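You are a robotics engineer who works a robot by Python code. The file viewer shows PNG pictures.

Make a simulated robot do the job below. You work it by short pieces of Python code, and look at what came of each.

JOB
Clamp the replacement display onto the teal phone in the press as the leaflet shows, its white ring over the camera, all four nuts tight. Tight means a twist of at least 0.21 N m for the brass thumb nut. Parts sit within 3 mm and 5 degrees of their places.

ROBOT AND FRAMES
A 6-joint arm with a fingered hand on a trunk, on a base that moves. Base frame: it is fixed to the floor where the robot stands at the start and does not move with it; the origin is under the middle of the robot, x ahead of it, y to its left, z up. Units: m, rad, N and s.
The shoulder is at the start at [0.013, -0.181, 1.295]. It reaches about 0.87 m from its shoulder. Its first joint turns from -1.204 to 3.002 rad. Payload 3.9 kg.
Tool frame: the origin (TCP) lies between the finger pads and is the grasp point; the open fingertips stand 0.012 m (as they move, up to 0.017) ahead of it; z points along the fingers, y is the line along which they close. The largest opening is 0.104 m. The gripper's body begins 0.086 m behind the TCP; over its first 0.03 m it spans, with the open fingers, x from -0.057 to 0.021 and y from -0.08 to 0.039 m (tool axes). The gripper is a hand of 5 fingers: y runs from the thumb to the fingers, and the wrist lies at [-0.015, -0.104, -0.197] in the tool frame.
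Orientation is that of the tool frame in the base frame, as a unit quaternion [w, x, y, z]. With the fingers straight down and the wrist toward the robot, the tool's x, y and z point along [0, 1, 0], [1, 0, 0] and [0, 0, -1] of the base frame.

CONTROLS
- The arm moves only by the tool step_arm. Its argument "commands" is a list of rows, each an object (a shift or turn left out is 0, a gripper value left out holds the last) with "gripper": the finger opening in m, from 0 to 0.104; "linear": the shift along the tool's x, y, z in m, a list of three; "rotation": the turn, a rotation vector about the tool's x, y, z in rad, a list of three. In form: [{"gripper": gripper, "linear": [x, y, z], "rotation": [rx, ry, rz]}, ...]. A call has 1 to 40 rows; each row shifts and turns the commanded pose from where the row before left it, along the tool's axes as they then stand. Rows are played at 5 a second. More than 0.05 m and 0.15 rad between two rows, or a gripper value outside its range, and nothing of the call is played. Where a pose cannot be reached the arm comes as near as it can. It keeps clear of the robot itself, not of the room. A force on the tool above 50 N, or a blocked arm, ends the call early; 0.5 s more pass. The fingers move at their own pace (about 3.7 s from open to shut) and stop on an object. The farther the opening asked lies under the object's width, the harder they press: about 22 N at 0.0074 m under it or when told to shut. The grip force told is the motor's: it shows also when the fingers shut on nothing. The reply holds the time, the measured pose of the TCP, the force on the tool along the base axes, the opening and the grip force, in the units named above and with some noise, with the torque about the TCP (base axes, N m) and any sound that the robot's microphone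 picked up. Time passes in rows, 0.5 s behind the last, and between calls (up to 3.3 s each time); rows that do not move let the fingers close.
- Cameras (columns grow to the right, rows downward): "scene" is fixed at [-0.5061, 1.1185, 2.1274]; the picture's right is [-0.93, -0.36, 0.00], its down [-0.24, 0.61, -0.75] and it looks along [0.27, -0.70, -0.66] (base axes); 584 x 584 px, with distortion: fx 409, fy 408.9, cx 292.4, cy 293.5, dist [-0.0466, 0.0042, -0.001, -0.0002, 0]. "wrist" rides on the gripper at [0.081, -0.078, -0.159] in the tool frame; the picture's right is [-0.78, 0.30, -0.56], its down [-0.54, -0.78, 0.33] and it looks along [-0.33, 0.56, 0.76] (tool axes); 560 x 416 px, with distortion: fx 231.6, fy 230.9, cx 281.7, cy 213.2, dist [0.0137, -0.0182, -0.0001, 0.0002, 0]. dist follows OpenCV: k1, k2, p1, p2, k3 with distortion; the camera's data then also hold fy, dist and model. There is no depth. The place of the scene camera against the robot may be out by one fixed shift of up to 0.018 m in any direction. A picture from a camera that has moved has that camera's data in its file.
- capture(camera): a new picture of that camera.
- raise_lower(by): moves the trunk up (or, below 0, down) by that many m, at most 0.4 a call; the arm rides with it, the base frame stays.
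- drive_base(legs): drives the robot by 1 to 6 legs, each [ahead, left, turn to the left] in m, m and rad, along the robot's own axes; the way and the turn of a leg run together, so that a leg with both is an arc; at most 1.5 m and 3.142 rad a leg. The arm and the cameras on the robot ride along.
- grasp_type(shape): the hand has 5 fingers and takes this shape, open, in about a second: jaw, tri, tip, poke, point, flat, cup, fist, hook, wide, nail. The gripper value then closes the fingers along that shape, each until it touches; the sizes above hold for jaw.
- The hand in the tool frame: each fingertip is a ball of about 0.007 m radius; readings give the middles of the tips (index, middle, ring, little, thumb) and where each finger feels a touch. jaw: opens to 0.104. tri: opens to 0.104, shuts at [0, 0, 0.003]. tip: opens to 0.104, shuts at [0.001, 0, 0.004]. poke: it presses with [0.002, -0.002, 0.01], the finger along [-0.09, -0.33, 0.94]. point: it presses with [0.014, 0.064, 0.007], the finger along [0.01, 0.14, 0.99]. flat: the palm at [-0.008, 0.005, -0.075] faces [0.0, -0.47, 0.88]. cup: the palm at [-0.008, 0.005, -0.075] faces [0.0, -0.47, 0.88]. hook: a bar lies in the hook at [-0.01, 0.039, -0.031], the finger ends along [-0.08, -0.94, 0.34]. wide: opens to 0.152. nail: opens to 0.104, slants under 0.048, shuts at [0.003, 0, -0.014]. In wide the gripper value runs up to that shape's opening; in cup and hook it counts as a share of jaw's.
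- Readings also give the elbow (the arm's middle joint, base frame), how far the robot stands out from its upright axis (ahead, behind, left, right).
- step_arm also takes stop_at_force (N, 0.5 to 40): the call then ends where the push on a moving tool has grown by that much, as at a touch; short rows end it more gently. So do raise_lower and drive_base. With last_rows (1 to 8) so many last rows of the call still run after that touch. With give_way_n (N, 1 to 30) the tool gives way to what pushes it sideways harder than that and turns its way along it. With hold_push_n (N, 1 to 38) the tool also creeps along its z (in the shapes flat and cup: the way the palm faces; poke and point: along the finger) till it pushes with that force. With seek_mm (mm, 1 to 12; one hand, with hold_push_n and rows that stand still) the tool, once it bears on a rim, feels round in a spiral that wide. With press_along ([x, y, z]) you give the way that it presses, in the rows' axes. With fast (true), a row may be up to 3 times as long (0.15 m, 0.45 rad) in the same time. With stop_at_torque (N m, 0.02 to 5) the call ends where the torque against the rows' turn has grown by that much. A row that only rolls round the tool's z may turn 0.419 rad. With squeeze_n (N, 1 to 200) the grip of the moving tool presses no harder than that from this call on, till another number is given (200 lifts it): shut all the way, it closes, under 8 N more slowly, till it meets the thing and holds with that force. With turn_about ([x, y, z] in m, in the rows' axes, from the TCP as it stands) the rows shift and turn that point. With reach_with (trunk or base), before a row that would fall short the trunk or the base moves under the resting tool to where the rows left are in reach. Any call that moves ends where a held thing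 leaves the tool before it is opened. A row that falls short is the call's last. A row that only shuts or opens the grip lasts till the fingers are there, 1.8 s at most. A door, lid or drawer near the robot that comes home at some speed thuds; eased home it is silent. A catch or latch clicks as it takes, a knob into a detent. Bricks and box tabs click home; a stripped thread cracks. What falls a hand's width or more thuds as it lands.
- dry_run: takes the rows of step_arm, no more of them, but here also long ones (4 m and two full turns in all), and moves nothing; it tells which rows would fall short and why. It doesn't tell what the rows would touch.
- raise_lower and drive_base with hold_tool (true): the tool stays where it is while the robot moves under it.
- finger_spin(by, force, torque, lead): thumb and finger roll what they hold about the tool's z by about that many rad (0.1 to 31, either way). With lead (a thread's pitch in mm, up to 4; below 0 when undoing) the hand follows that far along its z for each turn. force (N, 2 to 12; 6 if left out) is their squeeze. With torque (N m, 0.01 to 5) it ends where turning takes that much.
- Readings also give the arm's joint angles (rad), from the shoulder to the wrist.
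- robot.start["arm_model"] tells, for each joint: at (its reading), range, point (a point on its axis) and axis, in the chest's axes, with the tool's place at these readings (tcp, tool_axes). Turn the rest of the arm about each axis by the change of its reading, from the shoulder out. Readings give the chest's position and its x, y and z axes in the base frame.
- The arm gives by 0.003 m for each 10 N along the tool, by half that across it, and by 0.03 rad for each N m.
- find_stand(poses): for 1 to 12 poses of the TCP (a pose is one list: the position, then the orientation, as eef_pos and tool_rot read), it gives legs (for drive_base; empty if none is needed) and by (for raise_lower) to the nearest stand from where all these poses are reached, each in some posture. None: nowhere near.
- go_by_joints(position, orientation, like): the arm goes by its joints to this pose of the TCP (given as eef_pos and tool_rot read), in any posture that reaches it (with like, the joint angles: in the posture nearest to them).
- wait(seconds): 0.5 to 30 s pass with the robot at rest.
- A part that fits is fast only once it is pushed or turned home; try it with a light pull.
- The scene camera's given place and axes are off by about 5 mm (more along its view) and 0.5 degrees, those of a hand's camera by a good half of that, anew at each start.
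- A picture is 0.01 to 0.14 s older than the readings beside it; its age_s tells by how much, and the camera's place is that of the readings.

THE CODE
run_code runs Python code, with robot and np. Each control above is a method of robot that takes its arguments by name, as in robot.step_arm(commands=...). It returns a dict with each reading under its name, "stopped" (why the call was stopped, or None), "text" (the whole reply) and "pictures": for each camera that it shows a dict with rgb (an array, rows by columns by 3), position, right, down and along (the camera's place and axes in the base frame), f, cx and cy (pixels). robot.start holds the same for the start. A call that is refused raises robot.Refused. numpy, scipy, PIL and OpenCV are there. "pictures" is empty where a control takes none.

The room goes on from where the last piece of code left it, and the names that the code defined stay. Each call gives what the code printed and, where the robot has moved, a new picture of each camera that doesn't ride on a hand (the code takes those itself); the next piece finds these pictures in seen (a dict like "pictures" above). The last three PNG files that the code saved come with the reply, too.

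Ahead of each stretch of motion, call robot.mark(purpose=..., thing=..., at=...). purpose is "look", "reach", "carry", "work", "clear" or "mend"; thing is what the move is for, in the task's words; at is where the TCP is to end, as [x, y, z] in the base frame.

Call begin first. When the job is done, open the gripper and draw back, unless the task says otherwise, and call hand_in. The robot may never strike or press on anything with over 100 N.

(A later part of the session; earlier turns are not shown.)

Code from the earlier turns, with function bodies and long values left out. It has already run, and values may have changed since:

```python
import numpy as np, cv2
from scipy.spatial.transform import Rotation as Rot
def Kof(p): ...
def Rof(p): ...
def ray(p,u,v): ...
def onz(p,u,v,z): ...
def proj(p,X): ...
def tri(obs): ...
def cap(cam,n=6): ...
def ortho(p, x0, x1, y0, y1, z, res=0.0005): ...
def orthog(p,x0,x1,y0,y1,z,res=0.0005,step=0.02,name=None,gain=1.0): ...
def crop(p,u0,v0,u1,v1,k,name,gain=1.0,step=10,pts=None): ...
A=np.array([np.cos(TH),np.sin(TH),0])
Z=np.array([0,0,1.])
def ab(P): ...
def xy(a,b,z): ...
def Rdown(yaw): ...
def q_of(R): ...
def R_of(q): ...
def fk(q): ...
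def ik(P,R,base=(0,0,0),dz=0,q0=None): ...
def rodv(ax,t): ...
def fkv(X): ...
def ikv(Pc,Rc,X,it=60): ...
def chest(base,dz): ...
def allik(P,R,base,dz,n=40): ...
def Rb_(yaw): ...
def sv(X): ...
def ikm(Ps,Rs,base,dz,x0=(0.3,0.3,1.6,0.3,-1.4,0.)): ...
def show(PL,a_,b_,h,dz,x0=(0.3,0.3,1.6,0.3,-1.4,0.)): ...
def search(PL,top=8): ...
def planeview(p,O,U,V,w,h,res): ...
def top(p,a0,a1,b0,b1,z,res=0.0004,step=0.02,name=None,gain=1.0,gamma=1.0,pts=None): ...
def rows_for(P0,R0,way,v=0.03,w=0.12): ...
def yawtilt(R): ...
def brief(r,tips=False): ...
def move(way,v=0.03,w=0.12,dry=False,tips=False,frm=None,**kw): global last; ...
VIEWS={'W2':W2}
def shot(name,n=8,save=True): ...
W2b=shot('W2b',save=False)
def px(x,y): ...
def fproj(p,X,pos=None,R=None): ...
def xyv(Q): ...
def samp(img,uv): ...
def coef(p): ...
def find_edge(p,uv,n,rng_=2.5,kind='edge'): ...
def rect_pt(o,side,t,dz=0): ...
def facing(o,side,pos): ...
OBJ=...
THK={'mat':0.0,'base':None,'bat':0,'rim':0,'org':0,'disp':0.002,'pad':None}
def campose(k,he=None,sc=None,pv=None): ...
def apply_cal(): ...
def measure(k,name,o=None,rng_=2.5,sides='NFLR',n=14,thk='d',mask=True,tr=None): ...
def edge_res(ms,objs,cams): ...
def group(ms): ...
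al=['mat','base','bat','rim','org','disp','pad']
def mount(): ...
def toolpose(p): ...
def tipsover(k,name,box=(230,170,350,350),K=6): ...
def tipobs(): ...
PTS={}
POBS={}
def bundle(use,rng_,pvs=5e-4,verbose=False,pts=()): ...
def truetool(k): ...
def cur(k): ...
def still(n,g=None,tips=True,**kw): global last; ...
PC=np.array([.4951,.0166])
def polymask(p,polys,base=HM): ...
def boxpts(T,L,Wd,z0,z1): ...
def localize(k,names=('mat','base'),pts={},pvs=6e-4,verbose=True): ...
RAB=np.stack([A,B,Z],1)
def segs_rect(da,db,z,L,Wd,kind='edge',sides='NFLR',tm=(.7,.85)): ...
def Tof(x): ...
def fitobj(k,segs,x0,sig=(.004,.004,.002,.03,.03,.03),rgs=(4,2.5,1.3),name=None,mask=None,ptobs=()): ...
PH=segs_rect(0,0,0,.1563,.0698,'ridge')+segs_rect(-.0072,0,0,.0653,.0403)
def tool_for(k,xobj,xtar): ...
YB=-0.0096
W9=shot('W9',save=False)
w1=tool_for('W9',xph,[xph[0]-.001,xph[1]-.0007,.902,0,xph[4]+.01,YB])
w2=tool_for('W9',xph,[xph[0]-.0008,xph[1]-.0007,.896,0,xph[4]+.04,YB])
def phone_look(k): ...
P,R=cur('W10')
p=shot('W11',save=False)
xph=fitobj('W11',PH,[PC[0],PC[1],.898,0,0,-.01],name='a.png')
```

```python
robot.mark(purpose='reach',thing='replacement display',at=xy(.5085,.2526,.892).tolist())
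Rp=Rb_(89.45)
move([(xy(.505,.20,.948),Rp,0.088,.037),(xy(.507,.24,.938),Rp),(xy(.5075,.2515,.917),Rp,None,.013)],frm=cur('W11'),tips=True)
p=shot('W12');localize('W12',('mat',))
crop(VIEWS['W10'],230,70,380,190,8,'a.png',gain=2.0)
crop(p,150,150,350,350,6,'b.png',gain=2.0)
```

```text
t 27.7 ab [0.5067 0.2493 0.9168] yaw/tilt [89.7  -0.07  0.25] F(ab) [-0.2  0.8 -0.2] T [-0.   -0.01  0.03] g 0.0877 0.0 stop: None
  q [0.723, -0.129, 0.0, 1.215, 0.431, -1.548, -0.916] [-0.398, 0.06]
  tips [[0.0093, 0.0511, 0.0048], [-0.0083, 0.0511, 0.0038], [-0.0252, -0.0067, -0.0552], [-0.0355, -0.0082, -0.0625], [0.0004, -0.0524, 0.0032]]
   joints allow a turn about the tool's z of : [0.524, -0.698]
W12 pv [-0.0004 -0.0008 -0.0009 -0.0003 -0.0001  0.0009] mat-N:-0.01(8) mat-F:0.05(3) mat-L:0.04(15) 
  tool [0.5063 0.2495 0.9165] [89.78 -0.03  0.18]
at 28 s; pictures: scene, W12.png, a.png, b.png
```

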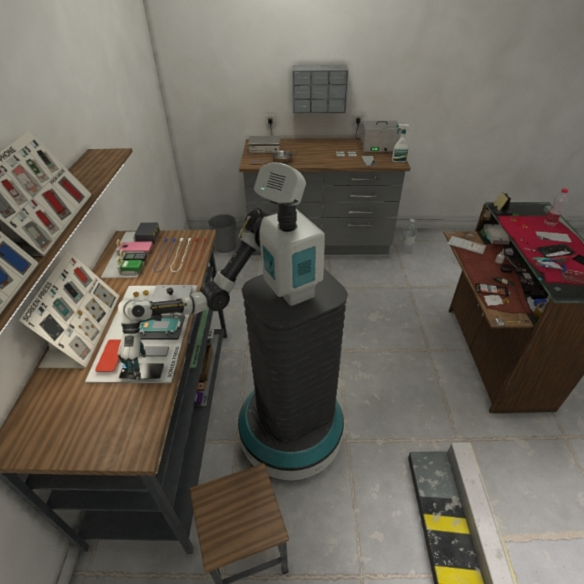

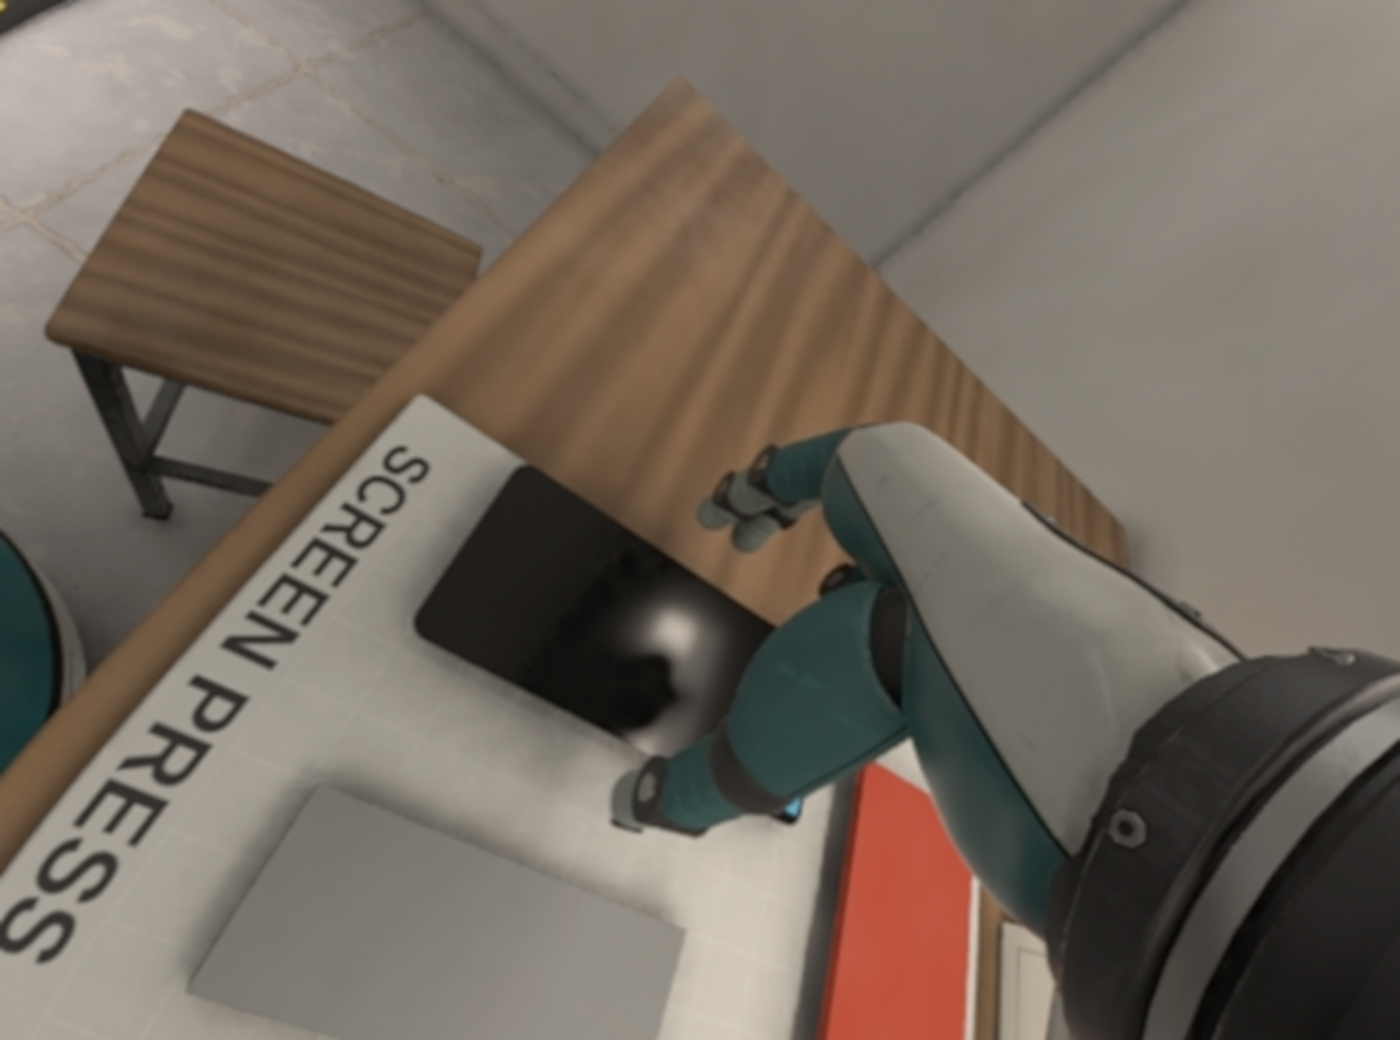

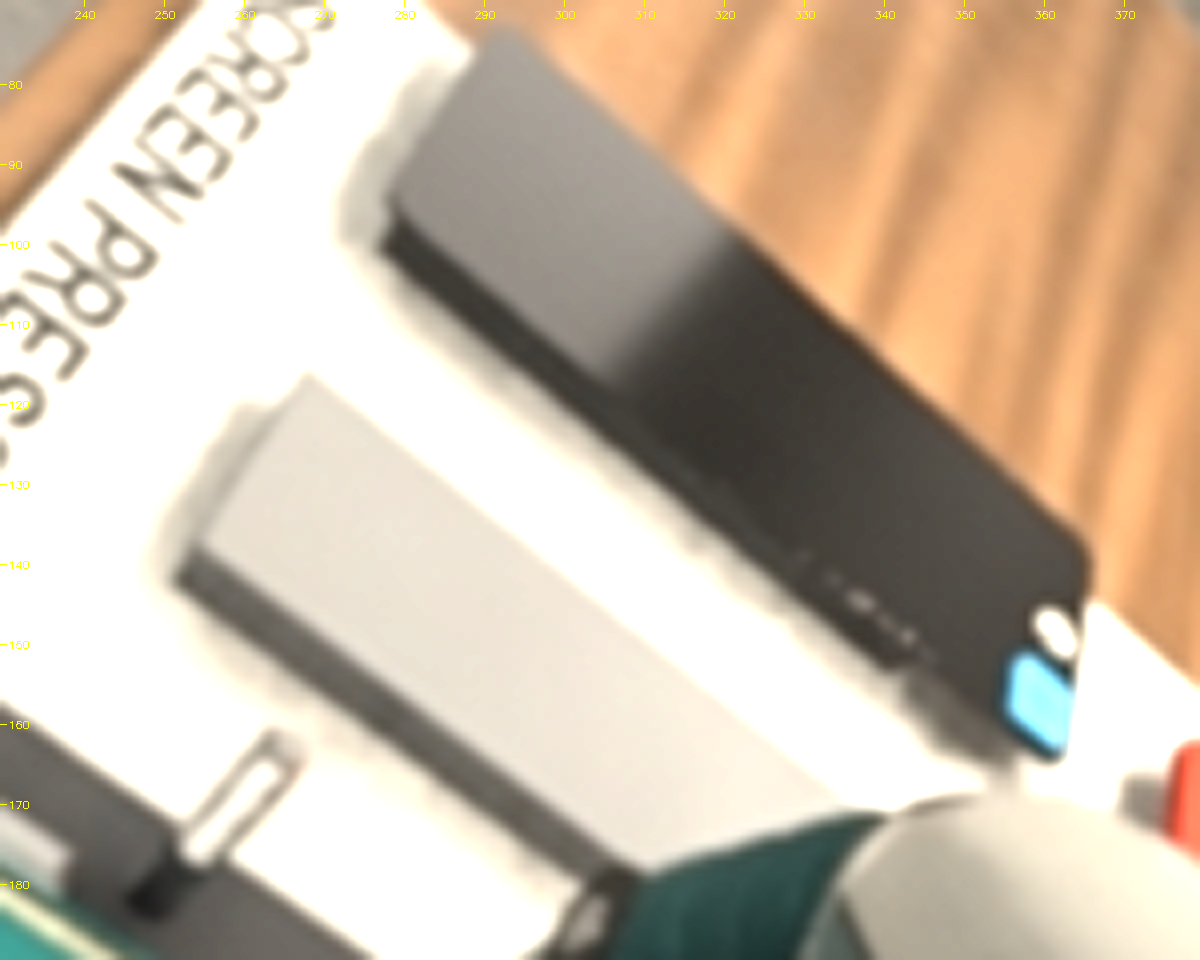

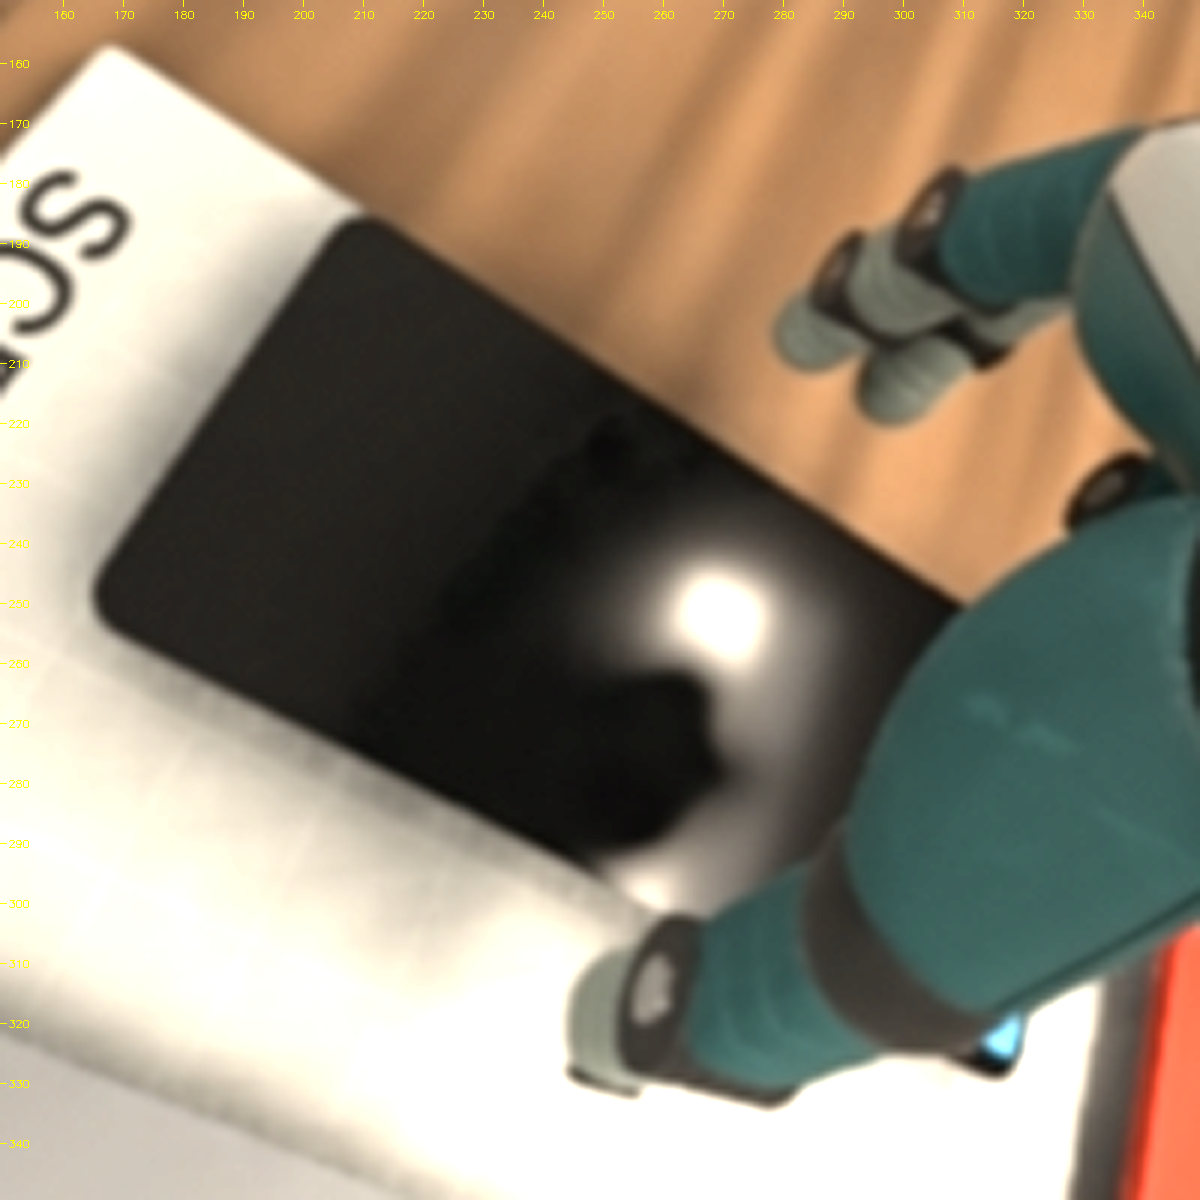

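```python
_measure=measure
def measure(k,name,o=None,rng_=2.5,n=14,**kw):
    sides='NFLR'
    if name=='disp' and k[0]=='W' and facing(OBJ[name],'R',VIEWS[k]['position'])>0.07: sides='NFL'
    if name=='disp' and k[0]=='S': sides='FR'
    return _measure(k,name,o,rng_,sides=sides,n=n,**kw)
def blob(k,X,rad=4,sign=1,ch=None,it=3):
    p=VIEWS[k];uv=fproj(p,xyv(X))[0];img=p['rgb'].astype(float);img=img.mean(2) if ch is None else img@np.array(ch,float)
    for _ in range(it):
        u0,v0=int(round(uv[0])),int(round(uv[1]));n=int(rad)+2;V,U=np.mgrid[v0-n:v0+n+1,u0-n:u0+n+1];w=sign*img[V,U];m=np.hypot(U-uv[0],V-uv[1])<=rad
        w=np.clip(w-(w[m].min()+0.4*(w[m].max()-w[m].min())),0,None)*m;uv=np.array([(w*U).sum(),(w*V).sum()])/w.sum()
    return uv
PTS['ring']=np.array([.581,.253,.8887]);POBS['ring']={k:blob(k,PTS['ring'],6 if k=='W2b' else 4.5,ch=(1,0,-.3)) for k in ('W2b','W3','W4','W8','W9','W10')}
print([ab(onz(VIEWS['W12'],*px(*uv),.886)) for uv in [(322,783),(685,930),(188,990)]])
OBJ['ris']=np.array([.4915,.1514,.886,-.01,.122,.045]);THK['ris']=None
use={k:al for k in ('W2b','W3','W4','W5')};use['S0']=['mat','base','bat','disp','pad']
for k in ('W7','W9','W11'): use[k]=['mat','base','disp','ris']
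use['W12']=['mat','disp','ris']
THK['pad']=0.004
bundle(use,4,pts=['ring']);bundle(use,2,pts=['ring']);bundle(use,1.3,verbose=2,pts=['ring'])
P,R=truetool('W12');print(ab(P),yawtilt(R))
```

```text
[array([0.433, 0.175, 0.886]), array([0.5519, 0.1734, 0.886 ]), array([0.4323, 0.1294, 0.886 ])]
cost 167.00551425205907 HE [-0.0005  0.0005 -0.0005  0.0003  0.0033  0.0019] [0.0002 0.0003 0.0005 0.001  0.0008 0.0013] 
SC [ 0.0096  0.0072  0.0102 -0.0039 -0.006   0.015 ]
base [ 0.4951  0.0166  0.8876 -0.0128  0.1901  0.1362] [0.0004 0.0003 0.0008 0.0017 0.0004 0.0003]
bat [ 0.4843  0.1519  0.8939 -0.0129  0.0656  0.0404] [0.0004 0.0004 0.0008 0.0026 0.0002 0.0001]
disp [ 0.5085  0.2531  0.8888 -0.0135  0.1579  0.0713] [0.0005 0.0006 0.0008 0.0021 0.0004 0.0003]
mat [ 0.5501  0.0159  0.8766 -0.013   0.3299  0.5598] [0.0005 0.0004 0.0008 0.0017 0.0008 0.0014]
org [ 0.5474  0.1516  0.8932 -0.0162  0.015   0.0248] [0.0006 0.0006 0.0011 0.0084 0.0001 0.0002]
pad [ 0.6535  0.1745  0.8917 -0.0085  0.0709  0.1619] [0.0008 0.0006 0.0008 0.0024 0.0002 0.0005]
rim [ 0.4917  0.1519  0.8937 -0.0124  0.157   0.0701] [0.0004 0.0005 0.0009 0.0019 0.0005 0.0002]
ris [ 0.4908  0.151   0.8873 -0.0163  0.1216  0.0457] [0.0224 0.0006 0.0007 0.0026 0.0447 0.0002]
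ring [0.5839 0.2549 0.8875]
[[-0.0006 -0.0002 -0.0006 -0.0001 -0.0009 -0.0016]
 [-0.0002  0.0002 -0.0004  0.0003  0.0003 -0.001 ]
 [-0.0005 -0.0002  0.0003 -0.0006 -0.0003 -0.0001]
 [-0.0003  0.0005  0.001   0.0009 -0.0005  0.0012]
 [ 0.      0.      0.     -0.     -0.      0.0001]
 [-0.0002  0.0002  0.0009 -0.0003  0.0002  0.0008]
 [ 0.001  -0.     -0.0009 -0.0007  0.0008 -0.0001]
 [ 0.0005  0.0008 -0.0001 -0.      0.0008  0.0002]
 [-0.     -0.0006 -0.0008 -0.0002 -0.0002  0.0011]]
W2b-pad-N:0.39(14) W3-disp-N:-0.25(14) S0-mat-R:-0.20(14) S0-pad-N:0.91(8) S0-pad-L:0.23(14)
ring-W3:[-1.8  0.1] ring-W4:[1.2 0.5] ring-W9:[-2.9  0.1]
[0.5067 0.2495 0.9166] [89.7745 -0.0407  0.1861]
at 28 s; pictures: none, as the robot has not moved
```

```python
Rp=Rb_(89.3)
move([(xy(.5085,.2516,.903),Rp),(xy(.5085,.2516,.891),Rp)],v=0.01,frm=cur('W12'),stop_at_force=5)
still(2,0.058,squeeze_n=8)
p=shot('W13');localize('W13',('mat',))
```

```text
t 29.9 ab [0.5074 0.2511 0.8904] yaw/tilt [89.23 -0.2   0.16] F(ab) [ 0.1  0.4 -0.5] T [0.   0.01 0.  ] g 0.0877 0.0 stop: None
  q [0.712, -0.129, 0.0, 1.148, 0.431, -1.477, -0.941] [-0.398, 0.06]
   joints allow a turn about the tool's z of : [0.524, -0.524]
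t 31.4 ab [0.5071 0.2522 0.8901] yaw/tilt [89.23 -0.2   0.16] F(ab) [-0.2 -1.   0.3] T [-0.01 -0.03  0.03] g 0.0591 7.7 stop: None
  q [0.716, -0.127, 0.0, 1.143, 0.431, -1.475, -0.941] [-0.398, 0.06]
  tips [[0.0087, 0.0388, 0.0031], [-0.0086, 0.0336, 0.0035], [-0.0249, -0.0065, -0.0619], [-0.0361, -0.0074, -0.0685], [-0.0002, -0.0365, 0.0024]]
   mean force : [0.0, -0.28, 0.09]
   touch : [[0.0094, 0.0387, -0.0098], [-0.0092, 0.0401, -0.0103], None, None, [0.0003, -0.0322, 0.0012]]
   joints allow a turn about the tool's z of : [0.524, -0.524]
W13 pv [ 0.0003 -0.0002 -0.0002 -0.0006  0.0005  0.0007] mat-N:0.01(8) mat-F:0.01(2) mat-L:-0.01(5) 
  tool [0.5074 0.2524 0.8906] [89.25 -0.14  0.08]
at 31 s; pictures: scene, W13.png
```

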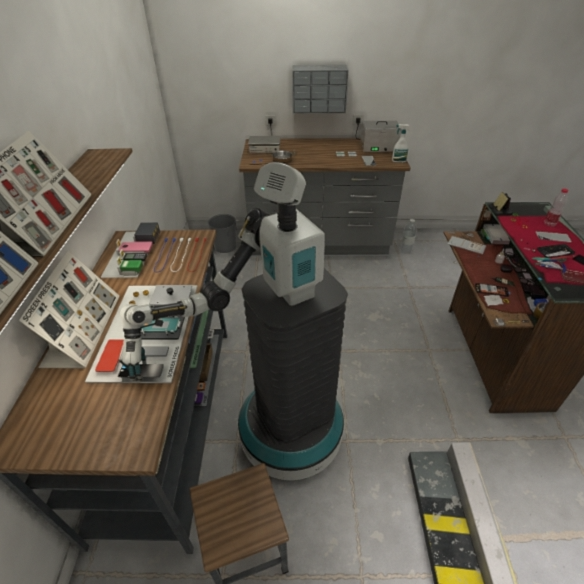

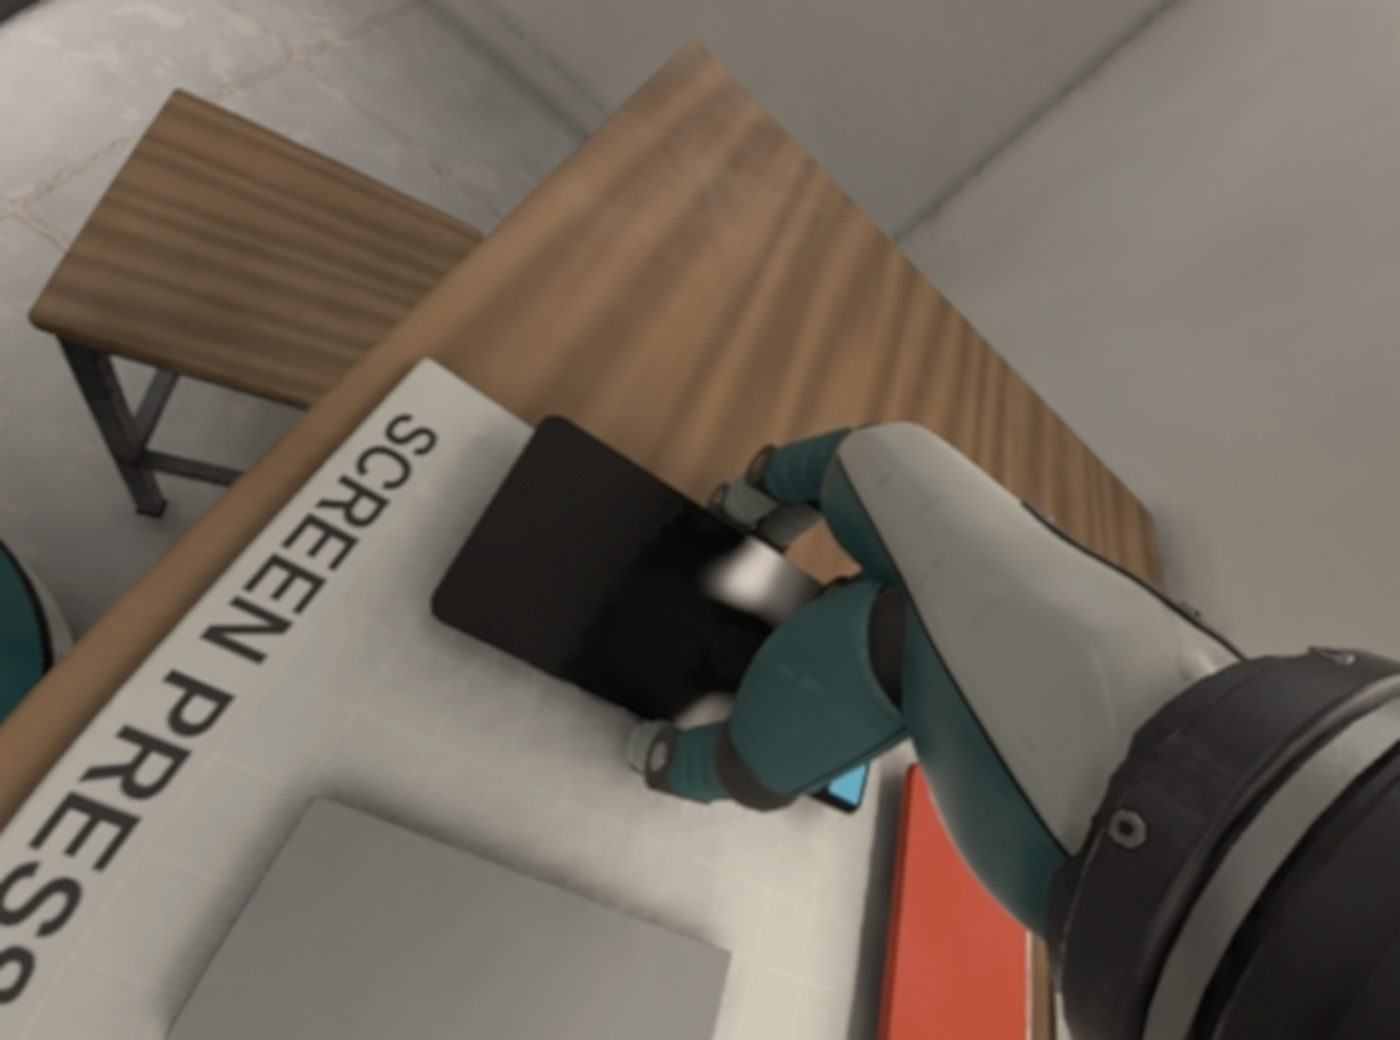

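```python
last=robot.wait(seconds=0.5);brief(last,True)
DL,DW=.1579,.0713
DS=segs_rect(0,0,0,DL,DW,sides='NL')+segs_rect(0,0,-.002,DL,DW,sides='R')+[(np.array([DL/2,-.031,0]),np.array([DL/2,-.005,0]),'edge')]
p=shot('W14',save=False);P,R=localize('W14',('mat',))
xd=fitobj('W14',DS,[.5085,.2555,.896,.155,0,-.012],sig=(.004,.004,.002,.02,.05,.03),name='a.png')
```

```text
t 31.9 ab [0.5072 0.2523 0.89  ] yaw/tilt [89.23 -0.2   0.16] F(ab) [-0.5 -0.4  0.5] T [ 0.02 -0.01  0.  ] g 0.0593 2.9 stop: None
  q [0.716, -0.127, 0.0, 1.143, 0.431, -1.475, -0.941] [-0.398, 0.06]
  tips [[0.0084, 0.0402, 0.004], [-0.0096, 0.0351, 0.0024], [-0.0243, -0.0059, -0.0642], [-0.0376, -0.0064, -0.0697], [0.0001, -0.0382, 0.0035]]
   mean force : [-0.17, -0.42, 0.07]
   touch : [[0.011, 0.0395, -0.0102], None, None, None, [0.0002, -0.0317, 0.0006]]
W14 pv [ 0.0003 -0.0002 -0.0002 -0.0006  0.0005  0.0004] mat-N:0.01(8) mat-F:0.01(2) mat-L:-0.03(4) 
  tool [0.5073 0.2526 0.8904] [89.26 -0.13  0.08]
obj [0.508  0.2571 0.8961] deg [ 9.07 -1.68  1.14] sd [0.0001 0.0001 0.0003 0.0101 0.0063 0.0022] [(0.0, 24), (0.0, 11), (-0.08, 13), (0.04, 12)]
at 32 s; pictures: scene, a.png
```

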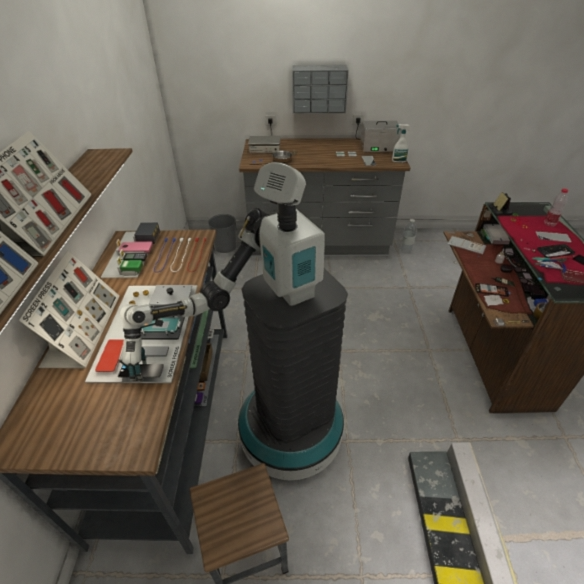

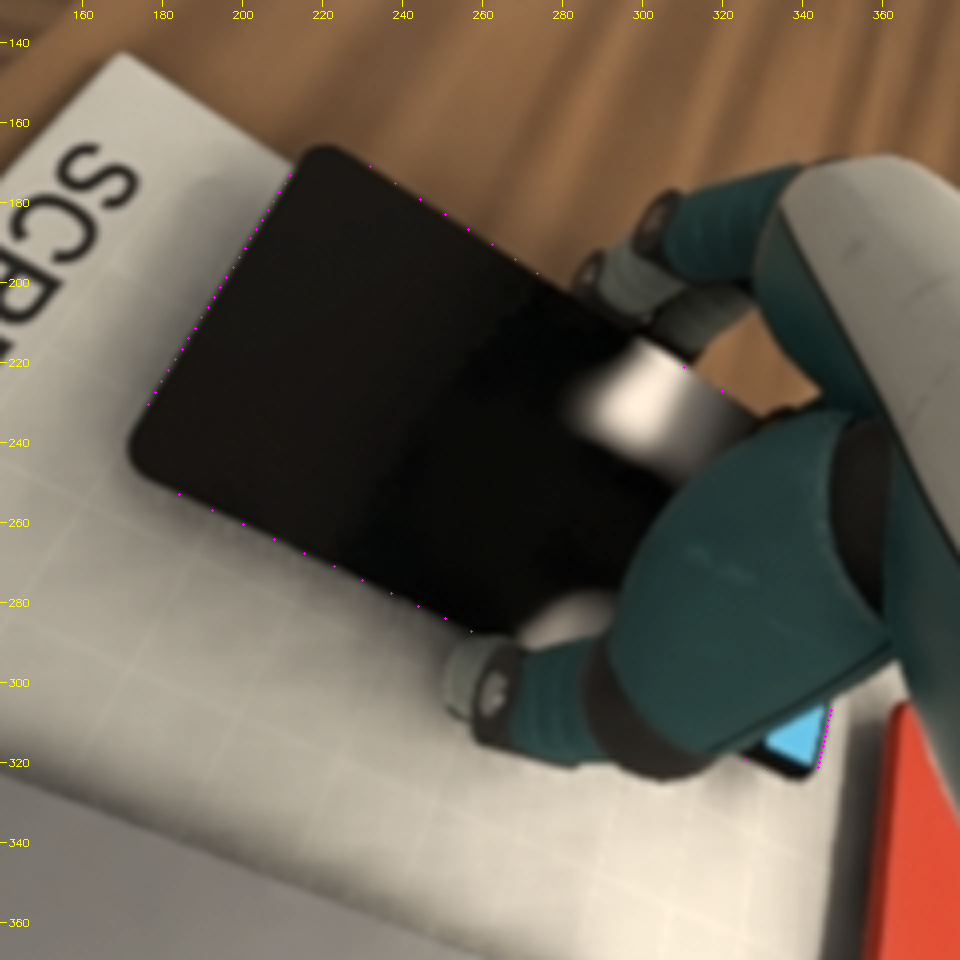

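```python
robot.mark(purpose='mend',thing='replacement display',at=xy(.5085,.2525,.892).tolist())
last=robot.step_arm(commands=[{'gripper':g,'linear':[0,0,d]} for g,d in ((.062,.001),(.066,0),(.070,0),(.074,0),(.078,0),(.081,0))]);brief(last,True)
p=shot('W15',save=False);P,R=localize('W15',('mat',))
xd=fitobj('W15',DS,[.5085,.2535,.8888,0,0,-.0],sig=(.004,.004,.002,.02,.02,.03),name='a.png')
```

```text
t 34.2 ab [0.509  0.2506 0.8893] yaw/tilt [89.23 -0.2   0.16] F(ab) [-0.3 -0.1  0.5] T [ 0.01 -0.02 -0.02] g 0.0827 0.1 stop: None
  q [0.716, -0.127, 0.0, 1.141, 0.433, -1.473, -0.942] [-0.398, 0.06]
  tips [[0.008, 0.047, 0.0046], [-0.0093, 0.0476, 0.004], [-0.025, -0.0058, -0.0562], [-0.0358, -0.0088, -0.0614], [0.0004, -0.0479, 0.0024]]
   mean force : [-0.12, 0.24, -0.06]
   joints allow a turn about the tool's z of : [0.524, -0.524]
W15 pv [-0.0005  0.0009  0.     -0.0014 -0.0005  0.0009] mat-N:0.01(8) mat-F:-0.00(2) mat-L:0.76(11) 
  tool [0.5077 0.2521 0.8897] [89.23 -0.12  0.12]
obj [0.5086 0.253  0.8893] deg [-0.71 -0.11 -0.9 ] sd [0.0001 0.0002 0.0003 0.0063 0.0058 0.0022] [(0.0, 24), (0.0, 16), (-0.01, 15), (0.04, 16)]
at 34 s; pictures: scene, a.png
```

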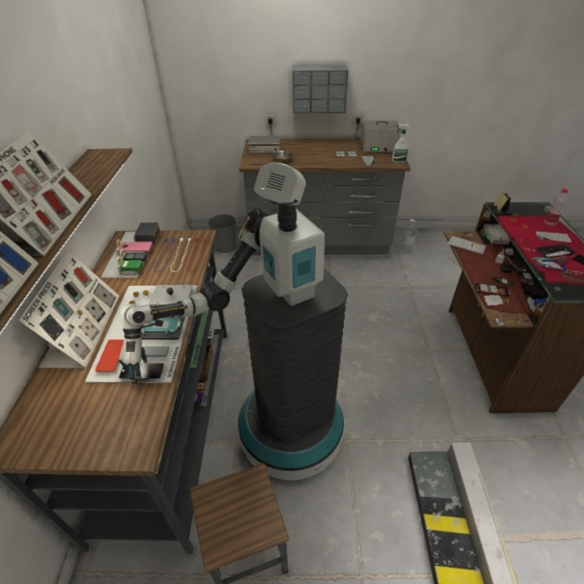

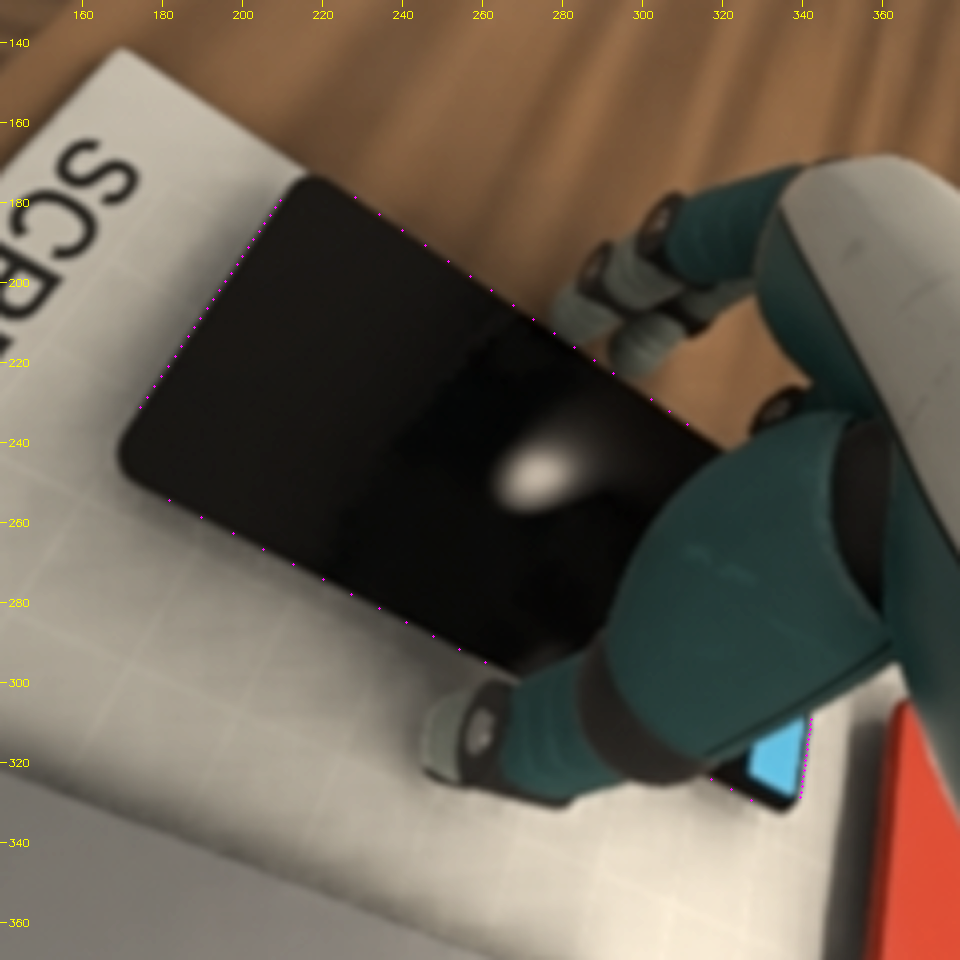

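```python
Rg=Rot.from_rotvec(A*np.radians(1.4)).as_matrix()@Rb_(89.15)
Pg=xy(.5086,.2527,.8920)
move([(Pg,Rg,.078),(Pg,Rg,.078),(Pg,Rg,.0745),(Pg,Rg,.0745),(Pg,Rg,.071),(Pg,Rg,.071),(Pg,Rg,.0675),(Pg,Rg,.0675)],frm=cur('W15'),squeeze_n=4,tips=True)
p=shot('W16',save=False);P,R=localize('W16',('mat',))
xd=fitobj('W16',DS,[.5085,.2535,.8888,0,0,-.01],sig=(.004,.004,.002,.03,.03,.03),name='a.png')
```

```text
t 36.7 ab [0.5092 0.2513 0.8946] yaw/tilt [89.12  0.24  1.24] F(ab) [-0.3 -0.6  0.3] T [-0.01  0.    0.02] g 0.0721 4.2 stop: None
  q [0.709, -0.124, 0.0, 1.162, 0.445, -1.47, -0.944] [-0.398, 0.06]
  tips [[0.0078, 0.0427, 0.0044], [-0.0088, 0.0411, 0.0041], [-0.0252, -0.0055, -0.0618], [-0.0361, -0.0073, -0.0683], [0.0012, -0.0417, 0.0027]]
   mean force : [-0.11, 0.0, 0.17]
   touch : [[0.0076, 0.036, 0.0039], [-0.009, 0.0358, 0.0039], None, None, [-0.0001, -0.036, 0.0041]]
   joints allow a turn about the tool's z of : [0.524, -0.524]
W16 pv [-0.0003  0.      0.0001 -0.0004 -0.0002  0.0009] mat-N:-0.01(7) mat-F:-0.01(2) mat-L:0.03(5) 
  tool [0.5083 0.2526 0.8932] [89.19  0.21  1.22]
obj [0.5085 0.2537 0.8899] deg [-0.71  0.15 -1.5 ] sd [0.0001 0.0002 0.0003 0.0063 0.0062 0.0025] [(0.0, 24), (-0.02, 17), (-0.07, 15), (0.04, 14)]
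at 37 s; pictures: scene, a.png
```

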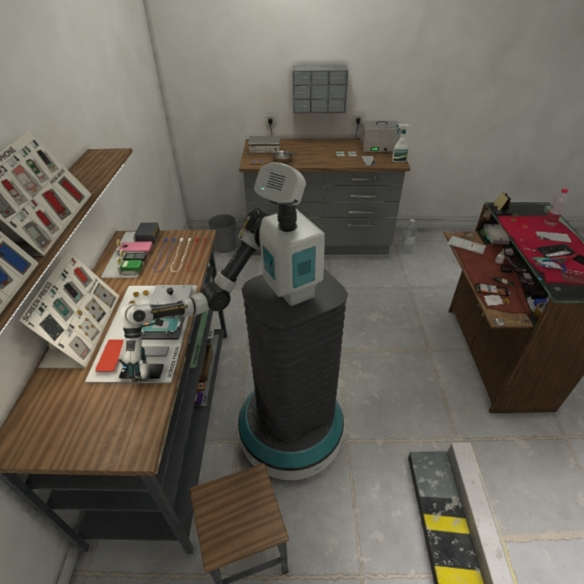

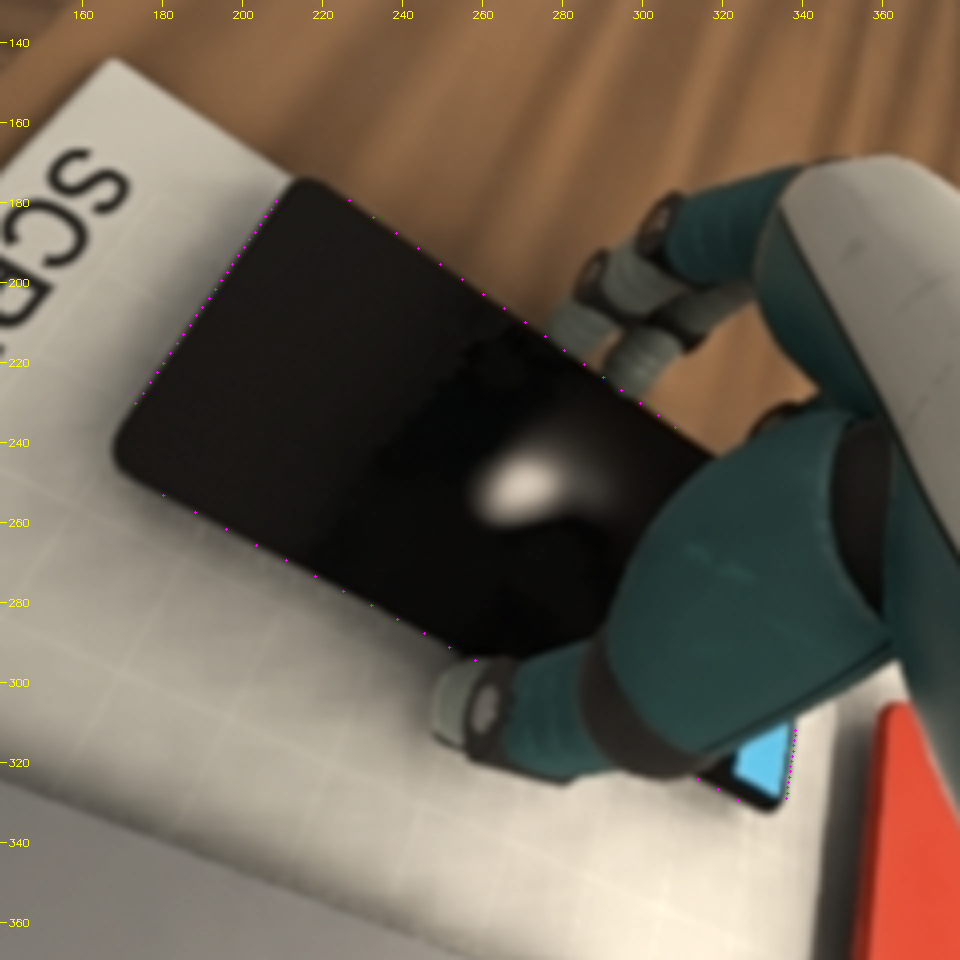

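```python
robot.mark(purpose='carry',thing='replacement display',at=xy(PC[0],PC[1],.903).tolist())
P,R=cur('W16')
move([(P+Z*.010,R)],v=.005,frm=(P,R),tips=True)
t=last.get('touch');ok=t and all(t[i] is not None and abs(t[i][2]-.004)<.0018 for i in (0,1,4))
print(ok)
if ok:
    tg=lambda a,b,z: tool_for('W16',xd,[a,b,z,xd[3],0,-.012])
    move([tg(.508,.245,.925)+(None,.013),tg(.504,.20,.947)+(None,.02),tg(.4965,.04,.947)+(None,.025),tg(.4965,.0185,.938)+(None,.012)],frm=(P+Z*.01,R),tips=True)
    p=shot('W17');apply_cal();P,R=truetool('W17');polymask(p,[boxpts((P,RAB),.17,.085,-.008,0)])
    P,R=localize('W17',('mat','base','ris'))
    xd=fitobj('W17',DS,np.r_[ab(P)+[0,.001,-.0033],-.01,0,-.012],sig=(.004,.004,.002,.03,.03,.03),name='a.png')
```

```text
t 37.5 ab [0.5077 0.2515 0.9025] yaw/tilt [89.12  0.36  1.21] F(ab) [ 0.2  0.5 -0.2] T [ 0.   -0.02  0.03] g 0.0721 3.6 stop: None
  q [0.71, -0.126, 0.0, 1.189, 0.442, -1.496, -0.93] [-0.398, 0.06]
  tips [[0.0078, 0.0427, 0.0044], [-0.0088, 0.0411, 0.0041], [-0.0252, -0.0055, -0.0618], [-0.0361, -0.0073, -0.0683], [0.0012, -0.0417, 0.0027]]
   touch : [[0.008, 0.0365, 0.0036], [-0.0092, 0.0356, 0.0043], None, None, [0.0004, -0.0374, 0.0041]]
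   joints allow a turn about the tool's z of : [0.524, -0.524]
True
t 41.2 ab [0.4959 0.0172 0.9413] yaw/tilt [89.93  0.24  1.24] F(ab) [ 0.7  1.3 -0.3] T [0.01 0.05 0.01] g 0.0719 4.0 stop: None
  q [0.351, 0.499, 0.0, 1.799, 1.068, -1.655, -0.766] [-0.398, 0.06]
  tips [[0.0078, 0.0427, 0.0044], [-0.008, 0.0428, 0.0036], [-0.0252, -0.0055, -0.0618], [-0.0361, -0.0073, -0.0683], [0.0012, -0.0417, 0.0027]]
   touch : [[0.0071, 0.0361, 0.0039], [-0.0083, 0.0358, 0.0038], None, None, [-0.0016, -0.0358, 0.003]]
   joints allow a turn about the tool's z of : [2.793, -0.524]
W17 pv [ 0.0002 -0.      0.0001 -0.0001 -0.0001  0.0002] mat-N:0.00(22) mat-F:0.00(4) mat-L:0.05(21) base-N:0.00(30) base-F:0.01(6) ris-L:-0.05(25) 
  tool [0.4952 0.0179 0.9406] [89.75  0.26  1.14]
obj [0.4957 0.019  0.9369] deg [-0.29 -1.39 -0.54] sd [0.0001 0.0002 0.0003 0.0068 0.0065 0.0026] [(0.01, 24), (0.03, 17), (-0.05, 15), (0.0, 15)]
at 41 s; pictures: scene, W17.png, a.png
```

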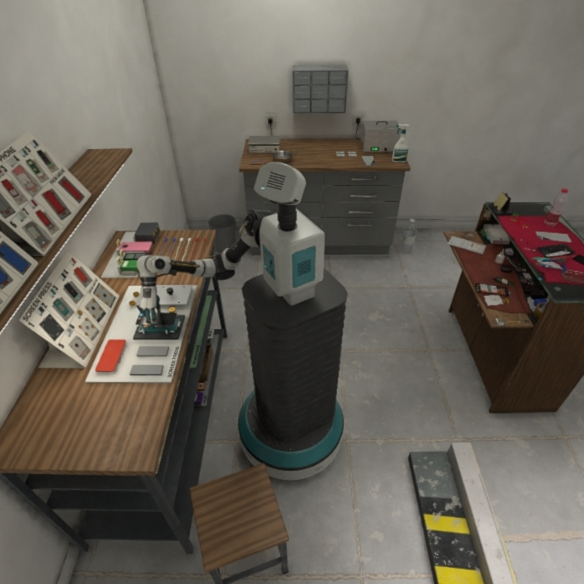

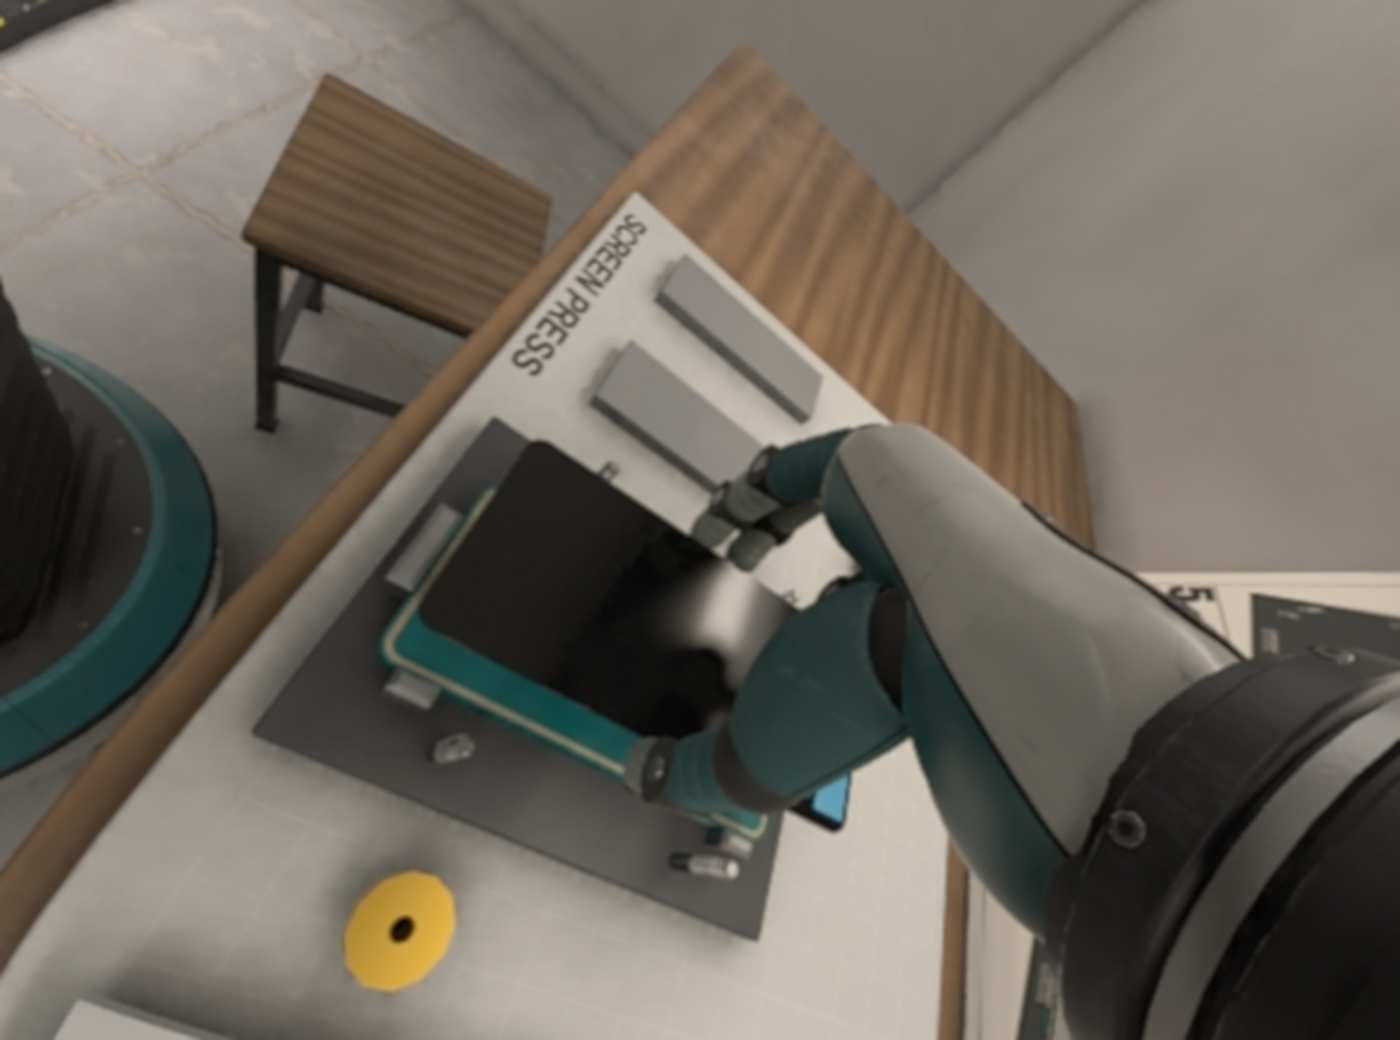

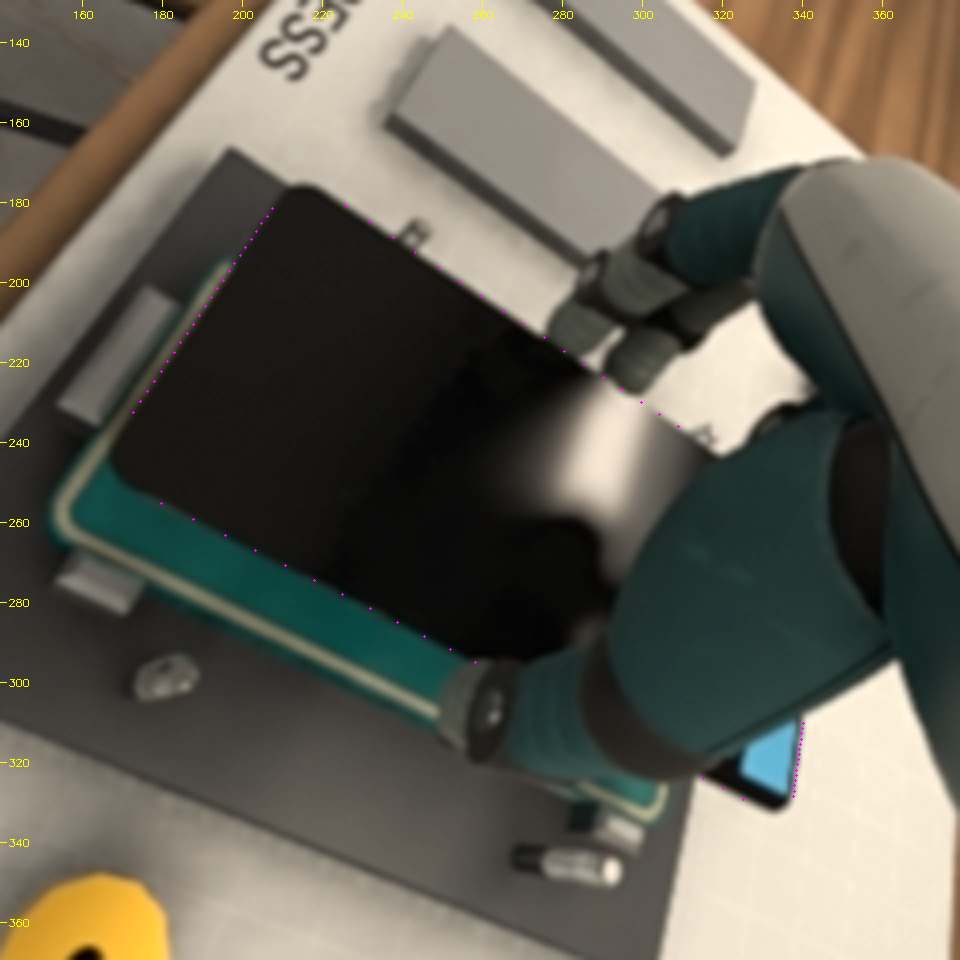

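```python
xph=fitobj('W11',PH,[PC[0],PC[1],.896,0,0,-.01]);YB=-.0128
move([tool_for('W17',xd,[.4950,.0168,.9085,-.008,0,YB])],v=0.01,frm=cur('W17'))
def disp_look(k):
    p=shot(k,save=False);apply_cal();P,R=truetool(k);polymask(p,[boxpts((P,RAB),.17,.085,-.008,0),boxpts((xy(*PC,.896),RAB),.175,.09,-.008,.004)])
    P,R=localize(k,('mat','base','ris'))
    return fitobj(k,DS,np.r_[ab(P)+[0.0005,.001,-.0036],-.008,0,-.012],sig=(.004,.004,.001,.01,.03,.03),name='a.png',rgs=(2.5,1.5,1.2))
xd=disp_look('W18')
```

```text
obj [0.4945 0.016  0.8966] deg [ 0.36  0.08 -0.79] sd [0.0001 0.0001 0.0003 0.0056 0.0057 0.0022] [(0.01, 24), None, (-0.05, 20), (0.05, 15), (-0.05, 24), (0.0, 24), (0.05, 24), (-0.09, 24)]
t 42.1 ab [0.4965 0.0159 0.9122] yaw/tilt [89.8  -1.27  1.29] F(ab) [ 0.1  0.7 -0.7] T [0. 0. 0.] g 0.0703 3.7 stop: None
  q [0.335, 0.478, 0.0, 1.728, 1.056, -1.623, -0.824] [-0.398, 0.06]
   touch : [[0.0076, 0.0354, 0.0046], [-0.0092, 0.0356, 0.0042], None, None, [0.0001, -0.0363, 0.0025]]
   joints allow a turn about the tool's z of : [2.967, -0.524]
W18 pv [-0.0002  0.0008 -0.0003 -0.002   0.0005 -0.0019] mat-N:-0.02(22) mat-F:0.10(3) mat-L:0.05(30) base-N:0.00(30) base-F:-0.13(2) base-L:-0.01(17) ris-L:-0.01(29) 
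  tool [0.4954 0.0157 0.9122] [89.78 -1.28  1.19]
obj [0.4945 0.017  0.9085] deg [-0.37 -0.43 -1.99] sd [0.0001 0.0002 0.0004 0.0059 0.0068 0.0034] [(0.12, 23), (0.0, 17), (0.0, 5), (-0.0, 16)]
at 42 s; pictures: scene, a.png
```

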